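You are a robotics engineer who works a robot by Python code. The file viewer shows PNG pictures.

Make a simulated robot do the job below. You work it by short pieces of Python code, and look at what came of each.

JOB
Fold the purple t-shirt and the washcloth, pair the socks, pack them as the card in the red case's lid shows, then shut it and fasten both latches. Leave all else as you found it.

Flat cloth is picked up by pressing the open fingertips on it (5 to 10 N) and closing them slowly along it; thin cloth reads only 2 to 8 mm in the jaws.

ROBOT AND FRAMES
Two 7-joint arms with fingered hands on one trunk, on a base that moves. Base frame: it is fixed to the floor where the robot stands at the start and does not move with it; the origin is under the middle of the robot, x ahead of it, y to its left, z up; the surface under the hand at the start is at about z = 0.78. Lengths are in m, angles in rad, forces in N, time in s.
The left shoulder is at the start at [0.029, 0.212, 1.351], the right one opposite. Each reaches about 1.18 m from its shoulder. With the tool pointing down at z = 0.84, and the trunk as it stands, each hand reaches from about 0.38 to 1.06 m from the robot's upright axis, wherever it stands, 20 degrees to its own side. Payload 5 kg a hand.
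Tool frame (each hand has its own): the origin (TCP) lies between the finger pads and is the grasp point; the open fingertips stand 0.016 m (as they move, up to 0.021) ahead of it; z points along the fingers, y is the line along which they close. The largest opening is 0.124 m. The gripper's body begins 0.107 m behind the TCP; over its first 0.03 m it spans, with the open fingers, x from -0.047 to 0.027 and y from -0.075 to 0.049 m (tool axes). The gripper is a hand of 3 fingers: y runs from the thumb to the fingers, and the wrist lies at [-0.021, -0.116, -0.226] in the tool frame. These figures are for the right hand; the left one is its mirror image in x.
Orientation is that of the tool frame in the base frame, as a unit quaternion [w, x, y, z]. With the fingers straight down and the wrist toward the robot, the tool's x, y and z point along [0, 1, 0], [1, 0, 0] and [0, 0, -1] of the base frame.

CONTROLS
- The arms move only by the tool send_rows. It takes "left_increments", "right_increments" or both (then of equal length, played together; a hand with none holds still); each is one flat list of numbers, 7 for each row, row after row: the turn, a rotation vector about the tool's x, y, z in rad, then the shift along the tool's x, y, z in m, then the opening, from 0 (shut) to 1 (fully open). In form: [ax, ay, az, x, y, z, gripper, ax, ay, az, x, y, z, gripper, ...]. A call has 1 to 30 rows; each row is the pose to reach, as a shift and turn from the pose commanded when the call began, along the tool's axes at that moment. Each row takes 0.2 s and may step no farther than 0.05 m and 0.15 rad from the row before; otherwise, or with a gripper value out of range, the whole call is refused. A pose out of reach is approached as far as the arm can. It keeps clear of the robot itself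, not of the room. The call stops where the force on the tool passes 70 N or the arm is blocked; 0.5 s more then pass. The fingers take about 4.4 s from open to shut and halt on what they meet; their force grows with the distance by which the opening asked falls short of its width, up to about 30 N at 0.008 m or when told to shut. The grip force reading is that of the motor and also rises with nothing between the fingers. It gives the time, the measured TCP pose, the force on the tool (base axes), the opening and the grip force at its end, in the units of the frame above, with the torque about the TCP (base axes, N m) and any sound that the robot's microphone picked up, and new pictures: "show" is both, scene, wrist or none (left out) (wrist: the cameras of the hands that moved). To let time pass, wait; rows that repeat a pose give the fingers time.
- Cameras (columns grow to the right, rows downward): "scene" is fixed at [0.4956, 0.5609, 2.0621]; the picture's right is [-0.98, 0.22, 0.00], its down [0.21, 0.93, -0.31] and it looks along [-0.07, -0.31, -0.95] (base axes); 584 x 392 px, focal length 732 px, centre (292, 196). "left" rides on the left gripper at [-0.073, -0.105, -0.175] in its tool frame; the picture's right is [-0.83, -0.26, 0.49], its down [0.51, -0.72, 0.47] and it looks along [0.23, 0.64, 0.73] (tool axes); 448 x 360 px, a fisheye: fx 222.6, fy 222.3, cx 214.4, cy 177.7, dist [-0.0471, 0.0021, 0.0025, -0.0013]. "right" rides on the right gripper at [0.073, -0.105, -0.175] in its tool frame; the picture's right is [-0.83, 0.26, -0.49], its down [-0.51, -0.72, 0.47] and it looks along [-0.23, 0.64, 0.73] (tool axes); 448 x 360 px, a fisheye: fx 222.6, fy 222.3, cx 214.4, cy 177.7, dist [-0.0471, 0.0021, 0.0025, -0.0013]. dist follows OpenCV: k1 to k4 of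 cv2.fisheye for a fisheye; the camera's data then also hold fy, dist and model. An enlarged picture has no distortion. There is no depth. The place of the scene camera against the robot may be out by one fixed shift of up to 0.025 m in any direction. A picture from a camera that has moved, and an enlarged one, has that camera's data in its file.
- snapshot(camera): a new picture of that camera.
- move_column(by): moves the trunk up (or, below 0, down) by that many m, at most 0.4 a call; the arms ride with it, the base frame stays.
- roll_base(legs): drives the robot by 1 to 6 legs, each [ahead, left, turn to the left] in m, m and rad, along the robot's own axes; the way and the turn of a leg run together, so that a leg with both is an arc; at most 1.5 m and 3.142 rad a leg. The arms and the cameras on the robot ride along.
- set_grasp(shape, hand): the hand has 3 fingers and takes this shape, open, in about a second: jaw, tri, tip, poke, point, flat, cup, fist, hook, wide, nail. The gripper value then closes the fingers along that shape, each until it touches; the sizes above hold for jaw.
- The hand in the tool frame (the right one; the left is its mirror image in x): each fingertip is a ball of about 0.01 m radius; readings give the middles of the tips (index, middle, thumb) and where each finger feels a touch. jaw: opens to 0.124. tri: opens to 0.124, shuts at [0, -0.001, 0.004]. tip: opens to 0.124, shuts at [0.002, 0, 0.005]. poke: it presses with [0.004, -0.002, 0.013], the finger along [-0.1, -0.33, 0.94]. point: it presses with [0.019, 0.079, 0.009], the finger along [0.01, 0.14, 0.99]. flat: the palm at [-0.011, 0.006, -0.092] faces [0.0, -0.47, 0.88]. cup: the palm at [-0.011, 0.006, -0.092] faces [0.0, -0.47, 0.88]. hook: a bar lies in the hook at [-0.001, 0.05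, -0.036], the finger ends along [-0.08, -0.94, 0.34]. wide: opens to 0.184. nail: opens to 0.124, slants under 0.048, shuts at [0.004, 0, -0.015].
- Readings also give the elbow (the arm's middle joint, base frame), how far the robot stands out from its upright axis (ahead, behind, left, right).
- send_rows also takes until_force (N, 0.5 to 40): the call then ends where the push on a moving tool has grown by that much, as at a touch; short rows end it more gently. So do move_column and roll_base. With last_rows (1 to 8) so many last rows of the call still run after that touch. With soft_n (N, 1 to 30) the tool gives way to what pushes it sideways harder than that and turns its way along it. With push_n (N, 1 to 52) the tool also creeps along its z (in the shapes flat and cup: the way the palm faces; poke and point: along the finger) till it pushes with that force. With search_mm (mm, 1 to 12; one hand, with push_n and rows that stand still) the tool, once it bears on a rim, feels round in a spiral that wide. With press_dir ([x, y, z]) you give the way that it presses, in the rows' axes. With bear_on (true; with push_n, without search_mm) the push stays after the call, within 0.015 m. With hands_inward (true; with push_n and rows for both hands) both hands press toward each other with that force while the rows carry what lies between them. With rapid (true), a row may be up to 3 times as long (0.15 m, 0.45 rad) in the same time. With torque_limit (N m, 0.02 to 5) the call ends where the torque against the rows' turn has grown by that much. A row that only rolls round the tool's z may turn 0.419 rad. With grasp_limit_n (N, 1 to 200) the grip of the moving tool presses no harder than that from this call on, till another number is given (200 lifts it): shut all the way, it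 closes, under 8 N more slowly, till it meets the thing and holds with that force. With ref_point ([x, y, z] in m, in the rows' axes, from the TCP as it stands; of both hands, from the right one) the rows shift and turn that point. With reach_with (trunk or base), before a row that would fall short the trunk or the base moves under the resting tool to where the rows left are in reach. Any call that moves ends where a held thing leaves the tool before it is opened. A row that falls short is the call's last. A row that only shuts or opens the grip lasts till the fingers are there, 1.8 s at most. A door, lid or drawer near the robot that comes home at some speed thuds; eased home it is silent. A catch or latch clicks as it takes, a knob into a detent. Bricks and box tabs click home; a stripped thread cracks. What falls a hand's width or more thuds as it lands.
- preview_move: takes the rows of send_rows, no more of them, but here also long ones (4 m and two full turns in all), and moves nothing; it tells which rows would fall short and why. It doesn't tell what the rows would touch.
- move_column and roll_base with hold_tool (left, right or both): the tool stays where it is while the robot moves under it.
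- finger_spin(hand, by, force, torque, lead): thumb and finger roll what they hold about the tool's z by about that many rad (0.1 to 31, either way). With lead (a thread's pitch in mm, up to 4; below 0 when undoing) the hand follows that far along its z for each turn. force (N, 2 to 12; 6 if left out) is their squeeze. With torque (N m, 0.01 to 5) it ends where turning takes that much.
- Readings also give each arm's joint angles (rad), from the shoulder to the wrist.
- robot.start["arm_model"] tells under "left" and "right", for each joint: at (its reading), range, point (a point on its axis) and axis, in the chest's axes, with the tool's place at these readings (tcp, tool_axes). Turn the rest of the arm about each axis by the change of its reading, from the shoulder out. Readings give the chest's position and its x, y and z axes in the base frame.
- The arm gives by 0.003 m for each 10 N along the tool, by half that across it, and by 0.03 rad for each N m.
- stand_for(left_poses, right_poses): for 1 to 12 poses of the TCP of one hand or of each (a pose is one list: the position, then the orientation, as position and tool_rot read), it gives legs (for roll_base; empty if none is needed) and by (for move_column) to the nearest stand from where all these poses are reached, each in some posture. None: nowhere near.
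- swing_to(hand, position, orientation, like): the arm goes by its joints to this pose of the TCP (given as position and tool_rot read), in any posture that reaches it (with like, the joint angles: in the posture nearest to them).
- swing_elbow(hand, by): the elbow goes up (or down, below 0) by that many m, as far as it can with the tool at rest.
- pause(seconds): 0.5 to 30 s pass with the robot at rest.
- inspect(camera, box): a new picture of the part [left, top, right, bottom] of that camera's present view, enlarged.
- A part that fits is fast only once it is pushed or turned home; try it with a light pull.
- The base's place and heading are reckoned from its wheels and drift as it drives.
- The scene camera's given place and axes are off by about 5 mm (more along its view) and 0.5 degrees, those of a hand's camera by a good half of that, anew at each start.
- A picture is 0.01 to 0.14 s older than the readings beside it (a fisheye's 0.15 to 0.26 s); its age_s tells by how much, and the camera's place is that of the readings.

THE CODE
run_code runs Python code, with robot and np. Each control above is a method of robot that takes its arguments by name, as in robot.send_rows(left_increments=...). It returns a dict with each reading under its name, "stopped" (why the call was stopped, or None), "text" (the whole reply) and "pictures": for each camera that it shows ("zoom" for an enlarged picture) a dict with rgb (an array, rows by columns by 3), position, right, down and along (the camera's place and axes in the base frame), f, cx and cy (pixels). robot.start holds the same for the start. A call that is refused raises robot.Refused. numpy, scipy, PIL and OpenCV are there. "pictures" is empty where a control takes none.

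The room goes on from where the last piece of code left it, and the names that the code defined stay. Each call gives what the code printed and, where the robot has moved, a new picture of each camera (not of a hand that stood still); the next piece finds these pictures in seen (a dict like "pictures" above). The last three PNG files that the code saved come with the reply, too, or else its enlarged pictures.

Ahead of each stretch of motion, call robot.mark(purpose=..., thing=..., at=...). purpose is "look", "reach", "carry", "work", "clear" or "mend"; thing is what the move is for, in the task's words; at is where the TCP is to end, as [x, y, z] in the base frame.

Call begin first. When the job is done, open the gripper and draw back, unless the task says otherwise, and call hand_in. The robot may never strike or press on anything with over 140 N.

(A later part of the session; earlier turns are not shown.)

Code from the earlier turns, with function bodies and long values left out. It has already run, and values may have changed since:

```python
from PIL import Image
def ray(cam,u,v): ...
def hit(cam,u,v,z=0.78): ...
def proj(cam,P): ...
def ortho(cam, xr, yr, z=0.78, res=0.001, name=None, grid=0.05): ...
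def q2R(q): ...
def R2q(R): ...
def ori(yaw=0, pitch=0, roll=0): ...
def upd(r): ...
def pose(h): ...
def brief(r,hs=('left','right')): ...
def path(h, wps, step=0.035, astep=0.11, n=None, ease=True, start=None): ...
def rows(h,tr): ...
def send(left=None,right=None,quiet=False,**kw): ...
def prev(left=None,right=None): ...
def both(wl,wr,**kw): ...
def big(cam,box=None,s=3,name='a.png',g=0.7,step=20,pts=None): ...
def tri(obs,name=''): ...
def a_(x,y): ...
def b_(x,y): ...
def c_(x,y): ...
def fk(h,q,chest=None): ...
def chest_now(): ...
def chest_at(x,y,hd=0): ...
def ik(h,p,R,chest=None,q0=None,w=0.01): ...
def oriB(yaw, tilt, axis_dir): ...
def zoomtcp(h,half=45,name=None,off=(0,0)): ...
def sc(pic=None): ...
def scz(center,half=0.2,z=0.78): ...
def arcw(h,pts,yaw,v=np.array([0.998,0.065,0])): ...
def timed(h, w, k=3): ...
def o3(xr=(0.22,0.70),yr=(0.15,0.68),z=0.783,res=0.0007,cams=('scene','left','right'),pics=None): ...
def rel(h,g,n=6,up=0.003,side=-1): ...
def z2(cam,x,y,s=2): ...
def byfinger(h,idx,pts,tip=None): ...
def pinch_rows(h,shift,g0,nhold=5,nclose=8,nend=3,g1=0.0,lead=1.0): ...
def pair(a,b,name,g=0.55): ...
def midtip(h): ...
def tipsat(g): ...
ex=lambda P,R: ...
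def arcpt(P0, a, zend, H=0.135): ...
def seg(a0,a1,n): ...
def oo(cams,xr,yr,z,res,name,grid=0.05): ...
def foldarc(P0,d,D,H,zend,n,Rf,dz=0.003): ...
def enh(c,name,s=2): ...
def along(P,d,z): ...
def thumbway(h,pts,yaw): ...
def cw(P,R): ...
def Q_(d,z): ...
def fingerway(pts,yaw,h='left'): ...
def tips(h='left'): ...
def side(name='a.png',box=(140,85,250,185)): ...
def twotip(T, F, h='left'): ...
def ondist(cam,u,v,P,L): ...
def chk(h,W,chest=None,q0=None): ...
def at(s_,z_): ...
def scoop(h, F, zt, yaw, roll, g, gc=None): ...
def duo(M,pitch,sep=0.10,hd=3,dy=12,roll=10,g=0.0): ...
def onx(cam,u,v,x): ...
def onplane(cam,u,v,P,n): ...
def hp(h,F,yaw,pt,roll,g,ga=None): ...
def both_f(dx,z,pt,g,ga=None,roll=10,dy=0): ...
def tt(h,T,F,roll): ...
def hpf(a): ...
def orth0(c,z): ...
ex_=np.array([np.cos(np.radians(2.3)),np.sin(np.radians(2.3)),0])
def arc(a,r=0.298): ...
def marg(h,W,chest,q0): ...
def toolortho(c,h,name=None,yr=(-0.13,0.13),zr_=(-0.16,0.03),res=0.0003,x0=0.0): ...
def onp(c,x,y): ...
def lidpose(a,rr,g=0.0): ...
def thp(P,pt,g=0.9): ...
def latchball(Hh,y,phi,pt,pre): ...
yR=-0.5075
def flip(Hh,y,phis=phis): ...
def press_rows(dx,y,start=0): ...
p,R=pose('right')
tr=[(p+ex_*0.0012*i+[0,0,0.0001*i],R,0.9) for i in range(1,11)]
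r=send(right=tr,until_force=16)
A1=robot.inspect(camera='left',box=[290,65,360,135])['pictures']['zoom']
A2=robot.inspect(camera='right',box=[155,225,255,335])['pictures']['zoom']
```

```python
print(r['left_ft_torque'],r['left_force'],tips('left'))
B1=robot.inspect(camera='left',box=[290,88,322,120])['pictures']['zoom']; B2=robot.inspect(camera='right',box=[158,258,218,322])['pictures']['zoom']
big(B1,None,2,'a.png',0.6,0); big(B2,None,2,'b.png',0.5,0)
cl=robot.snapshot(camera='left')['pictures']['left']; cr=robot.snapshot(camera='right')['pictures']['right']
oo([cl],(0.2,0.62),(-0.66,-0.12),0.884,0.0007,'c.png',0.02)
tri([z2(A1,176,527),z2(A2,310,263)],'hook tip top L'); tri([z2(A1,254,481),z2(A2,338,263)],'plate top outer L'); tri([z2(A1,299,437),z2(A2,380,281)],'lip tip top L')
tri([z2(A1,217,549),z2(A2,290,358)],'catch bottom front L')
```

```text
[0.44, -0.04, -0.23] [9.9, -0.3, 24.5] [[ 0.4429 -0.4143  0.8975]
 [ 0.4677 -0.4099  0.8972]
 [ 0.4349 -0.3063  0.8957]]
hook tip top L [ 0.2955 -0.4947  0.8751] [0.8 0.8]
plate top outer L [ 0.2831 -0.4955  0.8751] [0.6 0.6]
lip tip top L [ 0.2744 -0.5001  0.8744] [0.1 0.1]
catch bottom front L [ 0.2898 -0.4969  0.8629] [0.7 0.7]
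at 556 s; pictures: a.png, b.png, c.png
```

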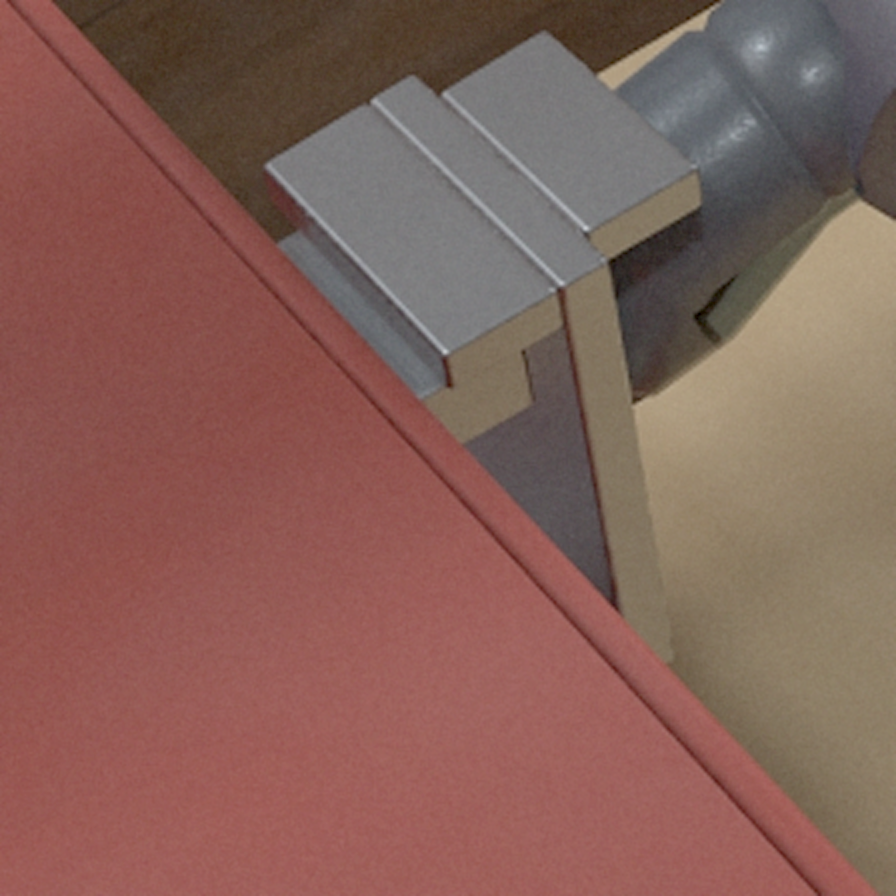

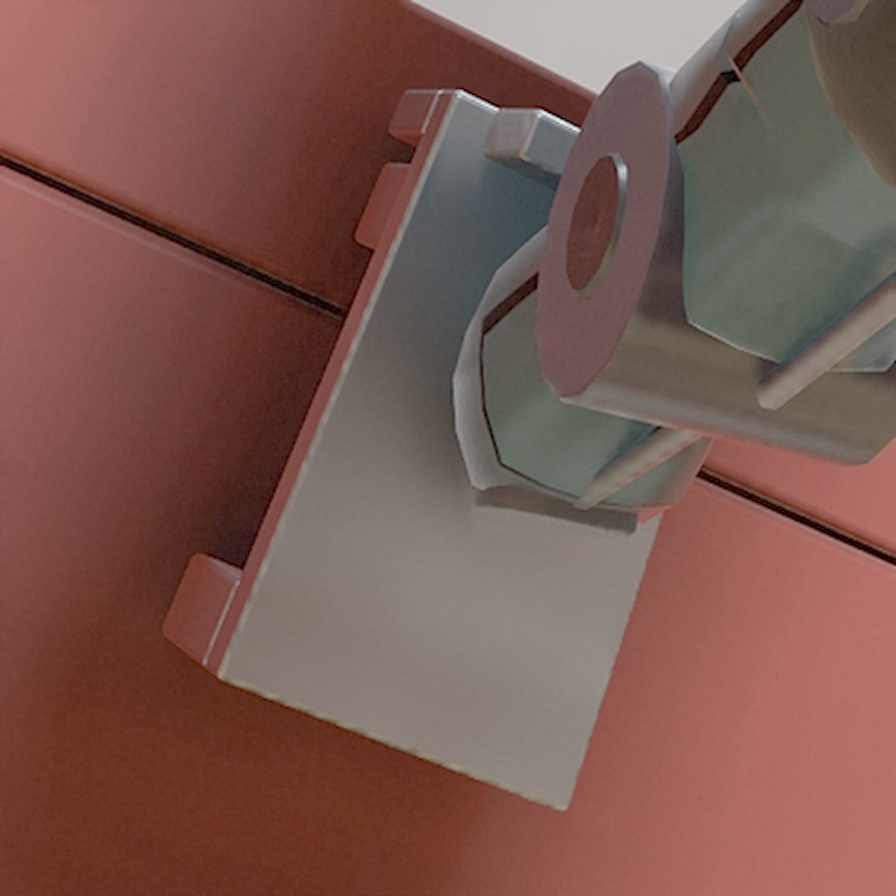

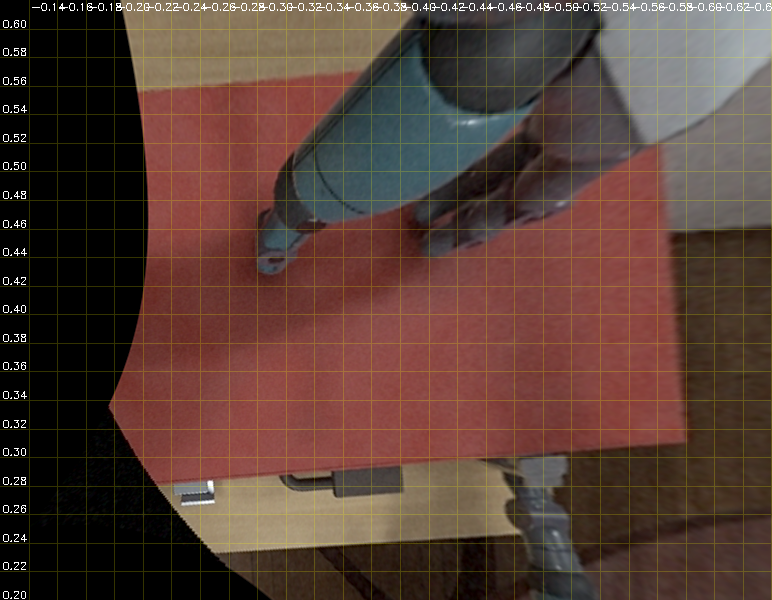

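```python
def ldir(c1,a1,b1,c2,a2,b2):
    rr=lambda c,a: ray(c,a[0]/2-0.5,a[1]/2-0.5)
    n1=np.cross(rr(c1,a1),rr(c1,b1)); n2=np.cross(rr(c2,a2),rr(c2,b2)); d=np.cross(n1,n2); d/=np.linalg.norm(d); return d*np.sign(d[2])
d=ldir(B1,(605,262),(673,660),B2,(458,90),(222,680)); print(d,np.degrees(np.arctan2(d[0],d[2])))
d=ldir(B1,(561,292),(618,608),B2,(440,92),(203,665)); print(d,np.degrees(np.arctan2(d[0],d[2])))
for n,a,b in [('plate top outer L',(605,262),(458,90)),('plate bottom outer L',(673,660),(222,680)),('hook tip top',(447,355),(405,91)),('hook tip bottom',(450,386),(389,131)),('catch front top',(526,352),None),('lip tip top',(697,171),(540,109)),('lip tip bottom',(699,207),(522,157))]:
    if b: tri([z2(B1,*a),z2(B2,*b)],n)
print(r['text'][:400])
```

```text
[0.0032 0.005  1.    ] 0.1807399571245021
[-0.0019 -0.0026  1.    ] -0.10653434203584092
plate top outer L [ 0.283  -0.4957  0.8751] [0.7 0.7]
plate bottom outer L [ 0.2829 -0.4961  0.8307] [0.4 0.4]
hook tip top [ 0.2955 -0.4945  0.875 ] [0.6 0.6]
hook tip bottom [ 0.2957 -0.4947  0.8716] [0.4 0.4]
lip tip top [ 0.2743 -0.5004  0.8751] [0.9 0.9]
lip tip bottom [ 0.2744 -0.5006  0.8713] [0.7 0.7]
time: 555.7
left_position: [0.443, -0.3601, 0.9006]
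left_tool_rot: [0.006, 0.996, 0.085, 0.006]
left_force: [9.9, -0.3, 24.5]
left_still pressing with: 25
left_ft_torque: [0.44, -0.04, -0.23]
left_finger_gap: 0.0866
left_grasp_force: 0.1
left_shape: jaw
left_fingertips: [[-0.0093, 0.0534, 0.0037], [0.0159, 0.0532, 0.0043], [0.0011, -0.0545, 0.0042]]
left_touch: [-, [0.0099, 0.0524, 0.0154], [-0.00
at 556 s; pictures: none, as the robot has not moved
```

```python
robot.mark(purpose='work',thing="steady the case and press the right latch home",at=[0.288,-0.508,0.926])
p,R=pose('left'); r=send(left=[(p,R,0.7)]*5,push_n=46,bear_on=True); print(r['right_force'])
p,R=pose('right'); tr=[(p+ex_*0.0011*i+[0,0,0.0002*i],R,0.9) for i in range(1,9)]
r=send(right=tr,until_force=14); print(tips('right')[2], r.get('left_force'),r['left_position'])
B1=robot.inspect(camera='left',box=[288,88,320,120])['pictures']['zoom']; B2=robot.inspect(camera='right',box=[158,258,218,322])['pictures']['zoom']
big(B1,None,2,'a.png',0.6,0); big(B2,None,2,'b.png',0.5,0)
```

```text
t 557.2 stopped None
  left [ 0.4412 -0.3623  0.9   ] y [ 0.18 -0.98  0.01] z [ 0.01 -0.01 -1.  ] F [8.6, -0.9, 45.6] gap 0.0869 gf 8.2
   > left_mean force: [11.39, 0.03, 42.45]
   > left_still pressing with: 46
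   > left_touch: [[-0.0134, 0.0563, 0.0149], [0.0109, 0.0506, 0.015], [-0.0006, -0.064, 0.0137]]
   > right_mean force: [-15.16, -6.71, -2.91]
   > right_touch: [-, -, [0.0002, -0.065, 0.0118]]
   > left joints allow a turn about the tool's z of: [0.524, -1.745]
[-14.4, -6.8, -3.2]
t 559.4 stopped None
  right [ 0.2856 -0.508   0.9276] y [0.16 0.01 0.99] z [ 0.99  0.04 -0.16] F [-22.8, -7.0, -3.6] gap 0.111 gf 0.0
   > left_still pressing with: 46
   > left_touch: [[-0.0121, 0.0553, 0.0157], [0.0104, 0.05, 0.0155], [0.0002, -0.0642, 0.0145]]
   > right_touch: [-, -, [-0.0001, -0.0675, 0.01]]
   > right joints allow a turn about the tool's z of: [1.047, -2.618]
[ 0.2783 -0.5092  0.8599] [7.9, 0.3, 45.0] [0.4413, -0.3617, 0.9002]
at 559 s; pictures: scene, right, a.png, b.png
```

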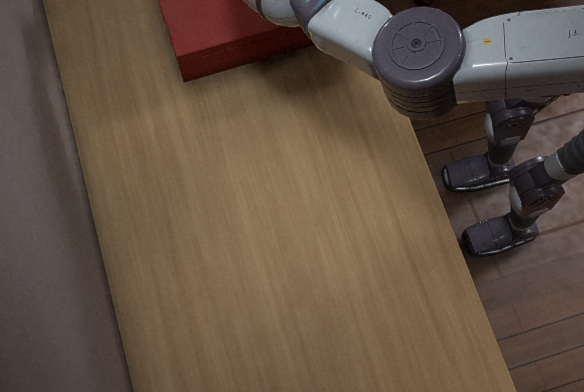

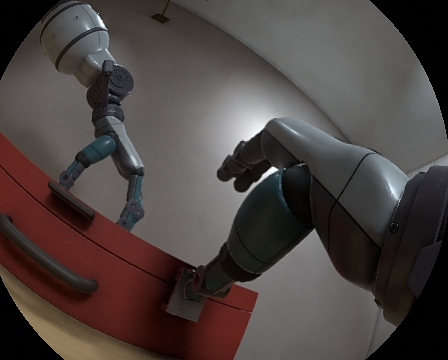

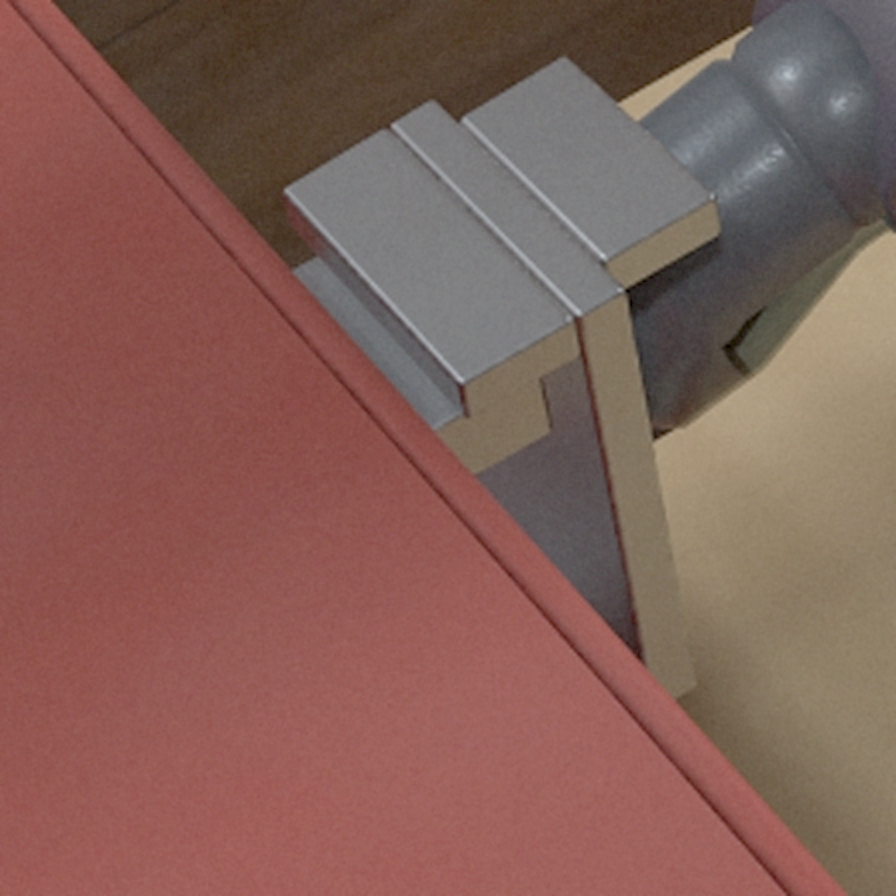

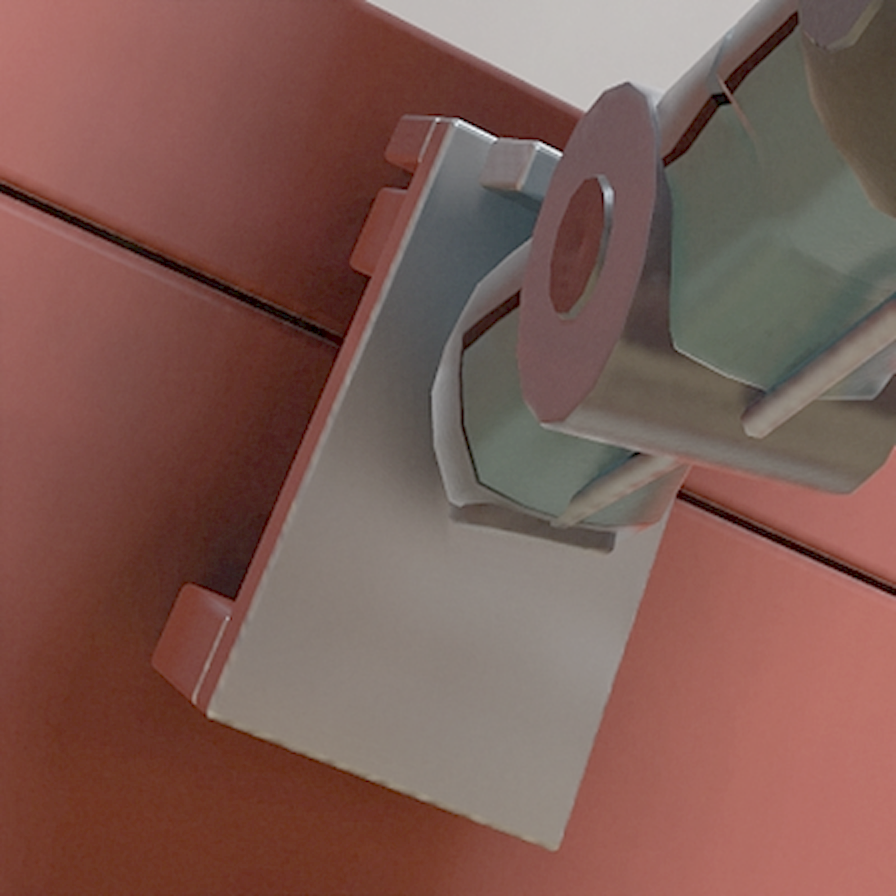

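```python
yL=-0.247
wr=[thp((0.258,-0.508,0.857),82),thp((0.232,-0.48,0.853),77),thp((0.213,-0.36,0.84),69),thp((0.207,-0.27,0.815),64),thp((0.212,yL,0.802),63)]
tr=timed('right',wr,[3,2,4,3,3])
pv=prev(right=tr)
if 'every row' in pv['text']:
    robot.mark(purpose='reach',thing="red case's left latch",at=wr[-1][0].round(3).tolist())
    r=send(right=tr); print(tips('right')[2], r.get('left_force'), r['right_elbow'])
    A1=robot.inspect(camera='left',box=[385,225,445,295])['pictures']['zoom']; A2=robot.inspect(camera='right',box=[160,200,250,310])['pictures']['zoom']
    A3=robot.inspect(camera='left',box=[288,85,328,125])['pictures']['zoom']
    big(A1,None,2,'a.png',0.6,0); big(A2,None,2,'b.png',0.55,0); big(A3,None,2,'c.png',0.55,0)
```

```text
every row is in reach
right fingertips at the last pose, as now bent (base frame): [[0.284, -0.234, 0.924], [0.285, -0.259, 0.923], [0.228, -0.244, 0.803]]
t 563.5 stopped None
  right [ 0.2523 -0.2432  0.8665] y [0.41 0.01 0.91] z [ 0.91  0.04 -0.41] F [0.6, 0.0, -1.2] gap 0.1136 gf 0.1
   > left_still pressing with: 46
   > left_touch: [[-0.0125, 0.0557, 0.0151], [0.0098, 0.0501, 0.0152], [-0.0006, -0.0639, 0.0141]]
   > right joints allow a turn about the tool's z of: [0.349, -1.745]
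[ 0.2286 -0.2427  0.8046] [5.2, -0.5, 45.7] [-0.4322, -0.2779, 0.9397]
at 564 s; pictures: scene, right, left, a.png, b.png, c.png
```

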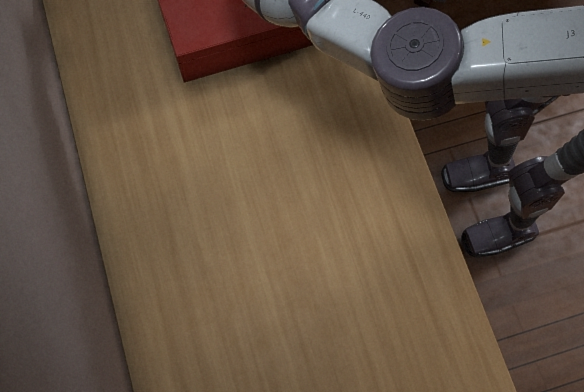

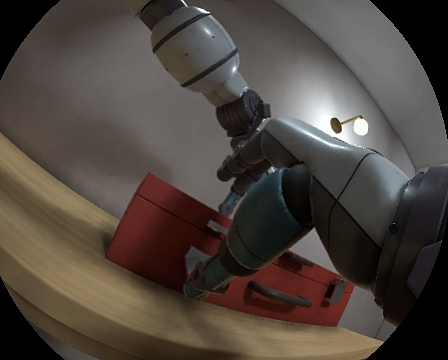

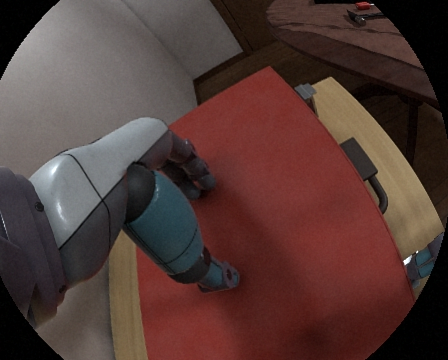

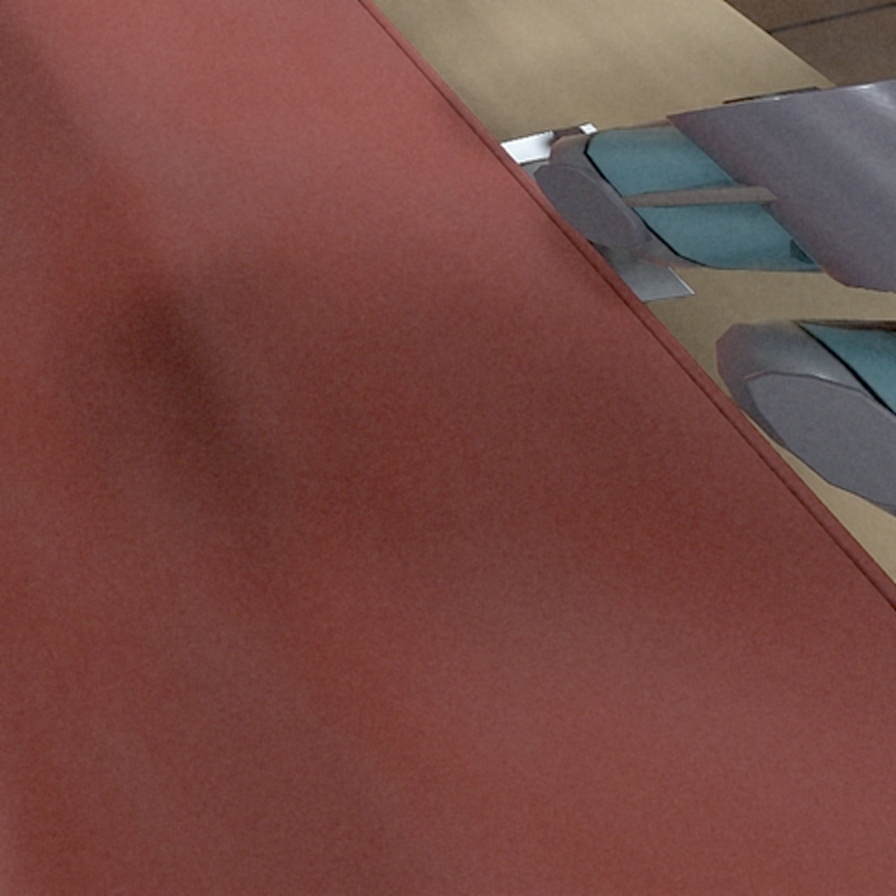

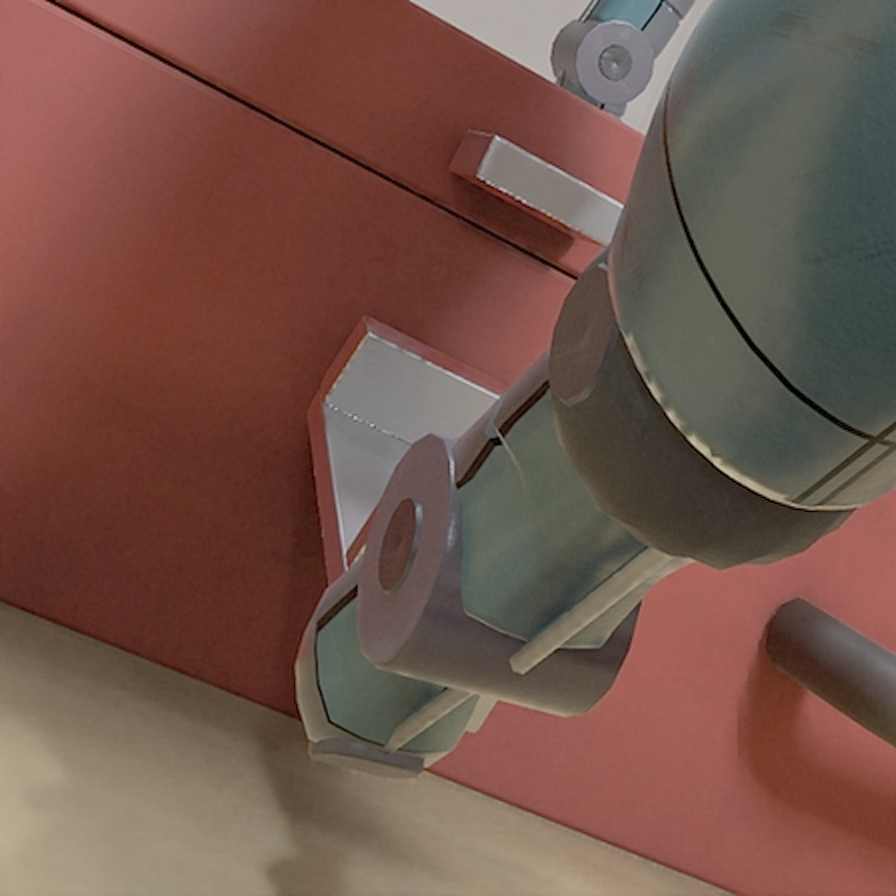

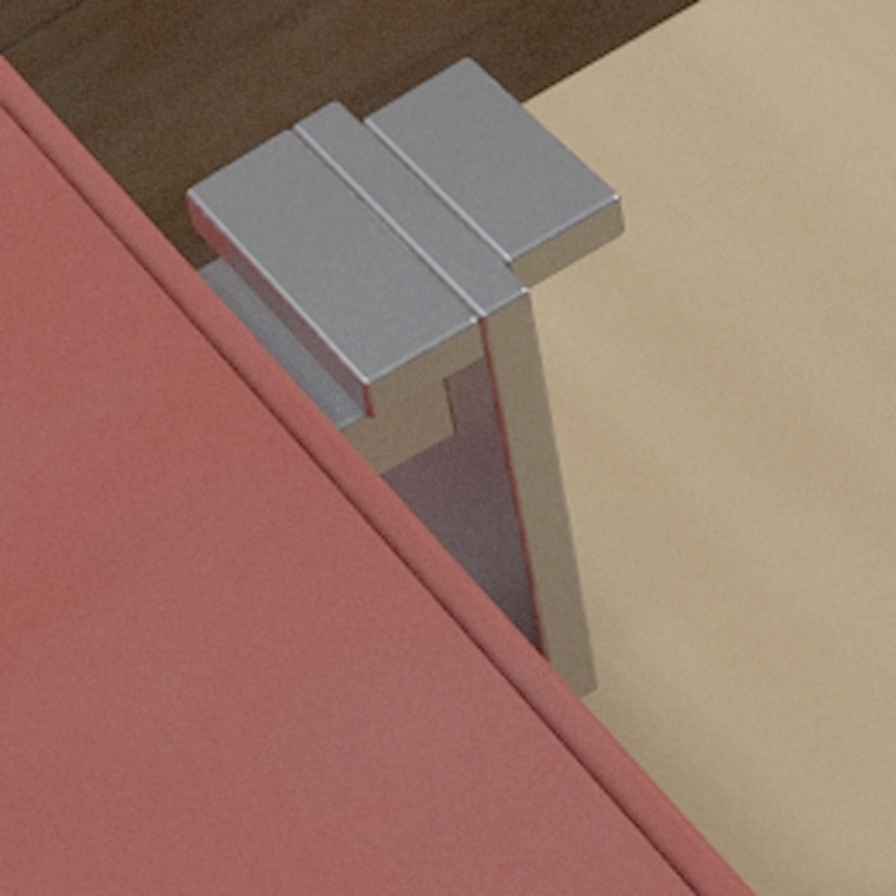

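```python
cl=robot.snapshot(camera='left')['pictures']['left']
e1=hit(A3,2/2,56/2,0.884); e2=hit(A3,752/2,893/2,0.884); e3=hit(A1,372/2,0,0.884); e4=hit(A1,893/2,595/2,0.884); print(e1,e2,e3,e4)
dv=e4-e1; yaw=np.degrees(np.arctan2(-dv[0],dv[1])); print(yaw)
exn=np.array([np.cos(np.radians(yaw)),np.sin(np.radians(yaw)),0])
for n,a,off in [('catch root top L',(466,130),0),('catch front top L',(497,136),-0.0125),('root top LB',(366,316),-0.002),('bottom',(150,660),0),('seam',(300,127),0)]:
    print(n,onplane(A2,a[0]/2-0.5,a[1]/2-0.5,e4+exn*off,exn).round(4))
print(hit(A1,694/2,293/2,0.8697),hit(A1,592/2,125/2,0.82))
print(tips('right')[2])
```

```text
[ 0.3098 -0.542   0.884 ] [ 0.2993 -0.4245  0.884 ] [ 0.2881 -0.3051  0.884 ] [ 0.2807 -0.2075  0.884 ]
4.970625150979038
catch root top L [ 0.2836 -0.2404  0.869 ]
catch front top L [ 0.2712 -0.2421  0.8691]
root top LB [ 0.2814 -0.2385  0.8361]
bottom [ 0.2829 -0.2325  0.78  ]
seam [ 0.2814 -0.2154  0.857 ]
[ 0.2692 -0.2404  0.8697] [ 0.2416 -0.2707  0.82  ]
[ 0.2286 -0.2427  0.8046]
at 564 s; pictures: none, as the robot has not moved
```

```python
yL=-0.2545; HL=(0.2802,0.833)
robot.mark(purpose='work',thing="fasten the left latch",at=thp((0.257,yL,0.86),84)[0].round(3).tolist())
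tr=[thp(P,63) for P in [(0.228,-0.249,0.801),(0.229,-0.2535,0.7975),(0.232,yL,0.796),(0.235,yL,0.7955),(0.2375,yL,0.7955),(0.2395,yL,0.7955),(0.2415,yL,0.7955),(0.2435,yL,0.7955),(0.2455,yL,0.7955)]]
r=send(right=tr,until_force=3); c=tips('right')[2]; print(c)
if r['stopped'] and abs(c[0]-0.2387)<0.005:
    p,R=pose('right'); B0=latchball(HL,yL,0,63,0)
    tr=[]
    for ph,pre in [(3,0.0015),(8,0.0028),(15,0.0036),(23,0.004),(31,0.004),(38,0.004),(42,0.004)]:
        tr.append((p+latchball(HL,yL,ph,63,pre)-B0+[0,0,0.001],R,0.9))
    r=send(right=tr,until_force=12); print(tips('right')[2])
A2=robot.inspect(camera='right',box=[155,205,255,325])['pictures']['zoom']; big(A2,None,2,'b.png',0.55,0)
A1=robot.inspect(camera='left',box=[385,225,445,295])['pictures']['zoom']; big(A1,None,2,'a.png',0.6,0)
```

```text
t 565.5 stopped stopped in row 7 (right hand): the force on the tool changed by as much as was asked; the commanded pose now lies on the row's line, as far along as the tool got
  right [ 0.2636 -0.2538  0.8561] y [0.45 0.02 0.89] z [ 0.89  0.03 -0.45] F [-0.6, -0.2, -2.1] gap 0.1106 gf 0.0
   > left_still pressing with: 46
   > left_touch: [[-0.0134, 0.0556, 0.015], [0.0097, 0.0501, 0.015], [-0.0007, -0.0641, 0.0136]]
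   > right_touch: [-, -, [-0.0003, -0.0608, 0.0087]]
   > right joints allow a turn about the tool's z of: [0.349, -1.745]
   > stopped in row 7 (right hand): the force on the tool changed by as much as was asked; the commanded pose now lies on the row's line, as far along as the tool got
[ 0.2361 -0.2553  0.7945]
t 567.4 stopped None
  right [ 0.2516 -0.2543  0.8878] y [0.45 0.02 0.89] z [ 0.89  0.04 -0.46] F [-1.8, -0.3, -1.6] gap 0.1121 gf 0.0
   > left_still pressing with: 46
   > left_touch: [[-0.013, 0.0563, 0.0146], [0.0106, 0.0495, 0.0145], [0.0002, -0.0643, 0.0137]]
   > right_touch: [-, -, [-0.0001, -0.0614, 0.0119]]
   > right joints allow a turn about the tool's z of: [0.349, -1.745]
[ 0.2254 -0.2549  0.8278]
at 567 s; pictures: scene, right, b.png, a.png
```

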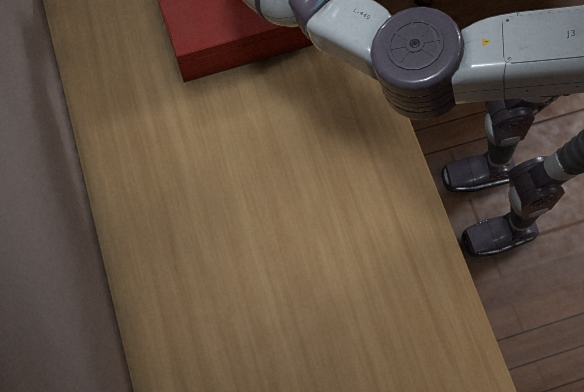

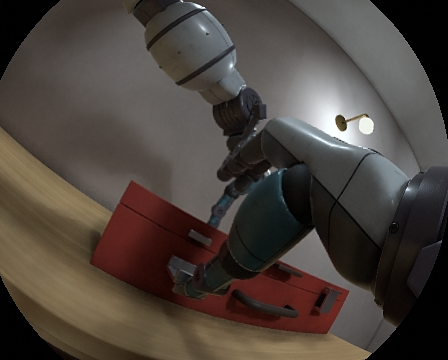

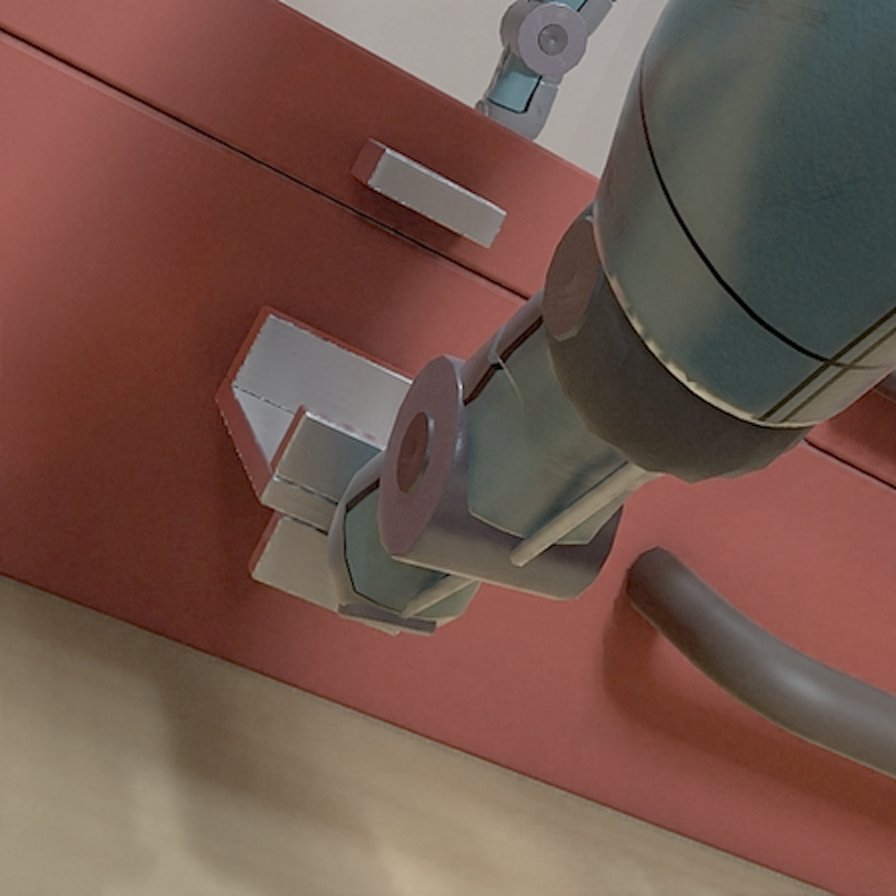

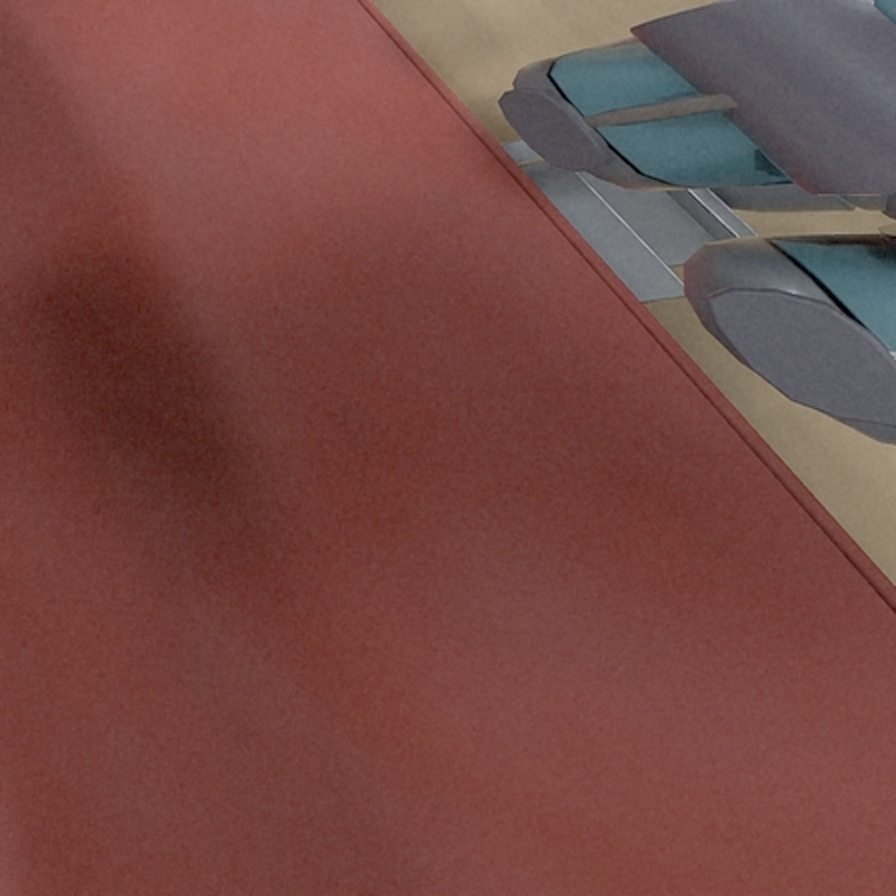

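```python
for n,a,x in [('lip bottom L',(253,577),0.236),('plate bottom L',(262,501),0.236),('hook top L',(305,411),0.238)]:
    print(n,onplane(A2,a[0]/2-0.5,a[1]/2-0.5,np.array([x,-0.243,0.8]),exn).round(4))
for n,a in [('catch front top L',(386,149)),('catch front top R',(507,213))]:
    print(n,onplane(A2,a[0]/2-0.5,a[1]/2-0.5,e4-exn*0.0125,exn).round(4))
```

```text
lip bottom L [ 0.2361 -0.2446  0.8118]
plate bottom L [ 0.2358 -0.2406  0.8212]
hook top L [ 0.2378 -0.2406  0.8338]
catch front top L [ 0.2711 -0.2405  0.871 ]
catch front top R [ 0.2734 -0.2667  0.8711]
at 567 s; pictures: none, as the robot has not moved
```

```python
pts=[(0.220,0.822,63),(0.219,0.810,63),(0.223,0.800,63),(0.230,0.797,63),(0.234,0.800,64),(0.234,0.809,66),(0.233,0.819,69),(0.234,0.829,73),(0.238,0.838,77),(0.243,0.846,81),(0.247,0.852,84)]
tr=[thp((x,yL,z),pt) for x,z,pt in pts]
r=send(right=tr,until_force=12); print(tips('right')[2])
A2=robot.inspect(camera='right',box=[155,225,255,335])['pictures']['zoom']; big(A2,None,2,'a.png',0.55,0)
if not r['stopped']:
    p,R=pose('right'); c=tips('right')[2]
    tr=[(p+exn*dx+[0,0,dz],R,0.9) for dx,dz in [(0.003,0.003),(0.0055,0.005),(0.008,0.0065),(0.010,0.0075),(0.012,0.008),(0.0135,0.0085),(0.015,0.009),(0.0165,0.009),(0.018,0.009),(0.0195,0.009),(0.021,0.009),(0.0225,0.009)]]
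    r=send(right=tr,until_force=22); print(tips('right')[2],r['left_force'])
    A2=robot.inspect(camera='right',box=[155,245,235,330])['pictures']['zoom']; big(A2,None,2,'b.png',0.55,0)
    A1=robot.inspect(camera='left',box=[390,235,445,290])['pictures']['zoom']; big(A1,None,2,'c.png',0.6,0)
```

```text
t 572.0 stopped None
  right [ 0.2505 -0.2538  0.918 ] y [0.11 0.   0.99] z [ 0.99  0.04 -0.11] F [0.0, -0.2, -1.4] gap 0.1106 gf 0.1
   > left_still pressing with: 46
   > left_touch: [[-0.0127, 0.0557, 0.015], [0.0096, 0.05, 0.0155], [0.0001, -0.0642, 0.014]]
   > right_touch: [-, -, [0.0007, -0.0639, 0.0132]]
   > right joints allow a turn about the tool's z of: [0.698, -4.887]
[ 0.246  -0.2536  0.8514]
t 574.9 stopped stopped in row 12 (right hand): the force on the tool changed by as much as was asked; the commanded pose now lies on the row's line, as far along as the tool got
  right [ 0.2592 -0.2532  0.9227] y [0.17 0.01 0.99] z [ 0.98  0.04 -0.17] F [-9.6, -1.3, -5.0] gap 0.1125 gf 0.1
   > left_still pressing with: 46
   > left_touch: [[-0.0131, 0.0557, 0.015], [0.0095, 0.0498, 0.0151], [0.0002, -0.0632, 0.0133]]
   > right_touch: [-, -, [0.0005, -0.0582, 0.0098]]
   > right joints allow a turn about the tool's z of: [0.524, -4.887]
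   > heard: click
   > stopped in row 12 (right hand): the force on the tool changed by as much as was asked; the commanded pose now lies on the row's line, as far along as the tool got
[ 0.2539 -0.2528  0.8612] [5.4, -0.9, 47.4]
at 575 s; pictures: scene, right, a.png, b.png, c.png
```

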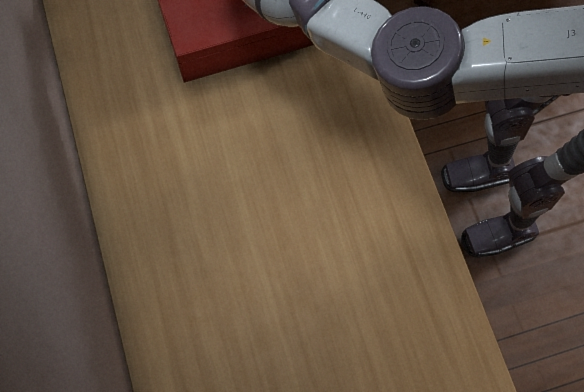

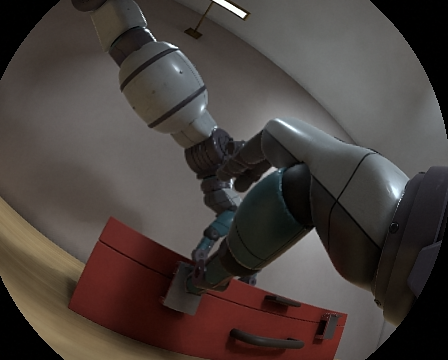

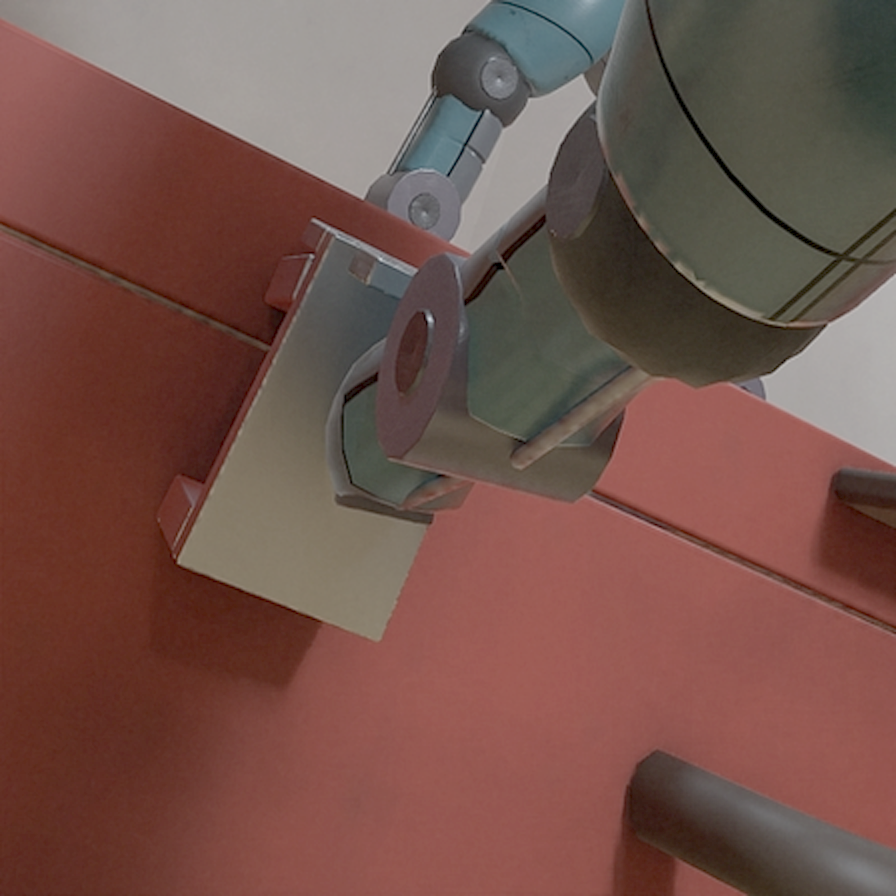

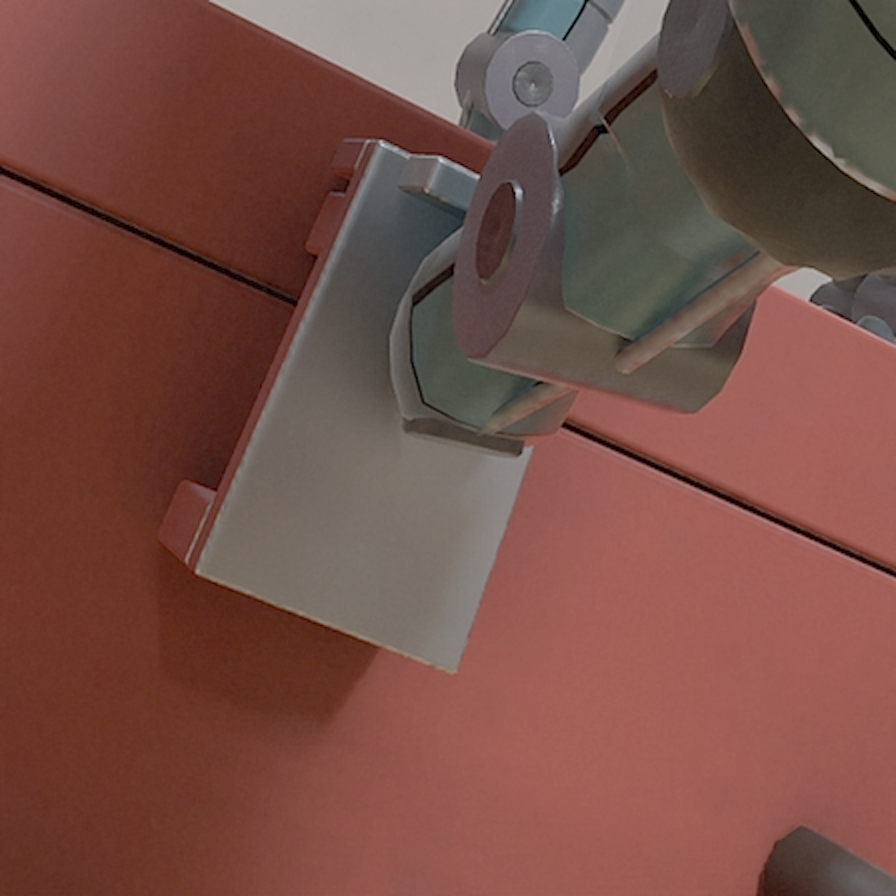

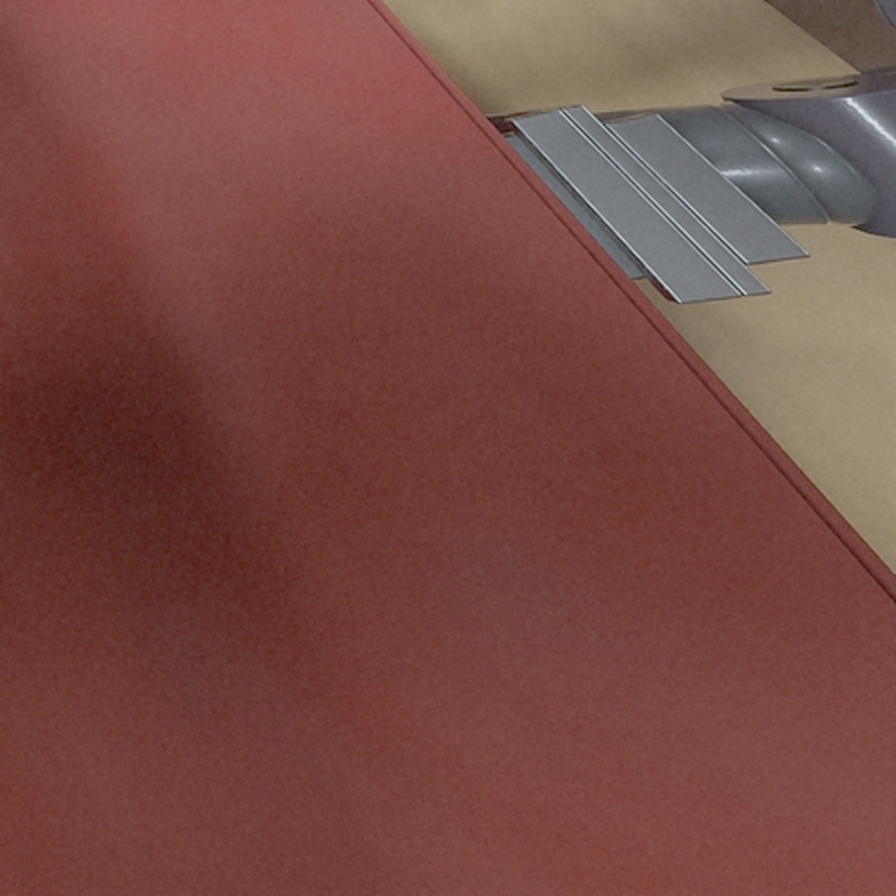

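```python
D1=robot.inspect(camera='left',box=[400,248,436,284])['pictures']['zoom']; D2=robot.inspect(camera='left',box=[288,85,328,125])['pictures']['zoom']
D3=robot.inspect(camera='right',box=[158,255,218,319])['pictures']['zoom']; D4=robot.inspect(camera='right',box=[310,305,350,345])['pictures']['zoom']
big(D1,None,2,'a.png',0.6,0); big(D3,None,2,'b.png',0.5,0)
Image.fromarray(np.hstack([big(D2,None,2,'c.png',0.6,0),big(D4,None,2,'c.png',0.5,0)])).save('c.png')
```

```text
at 575 s; pictures: a.png, b.png, c.png
```

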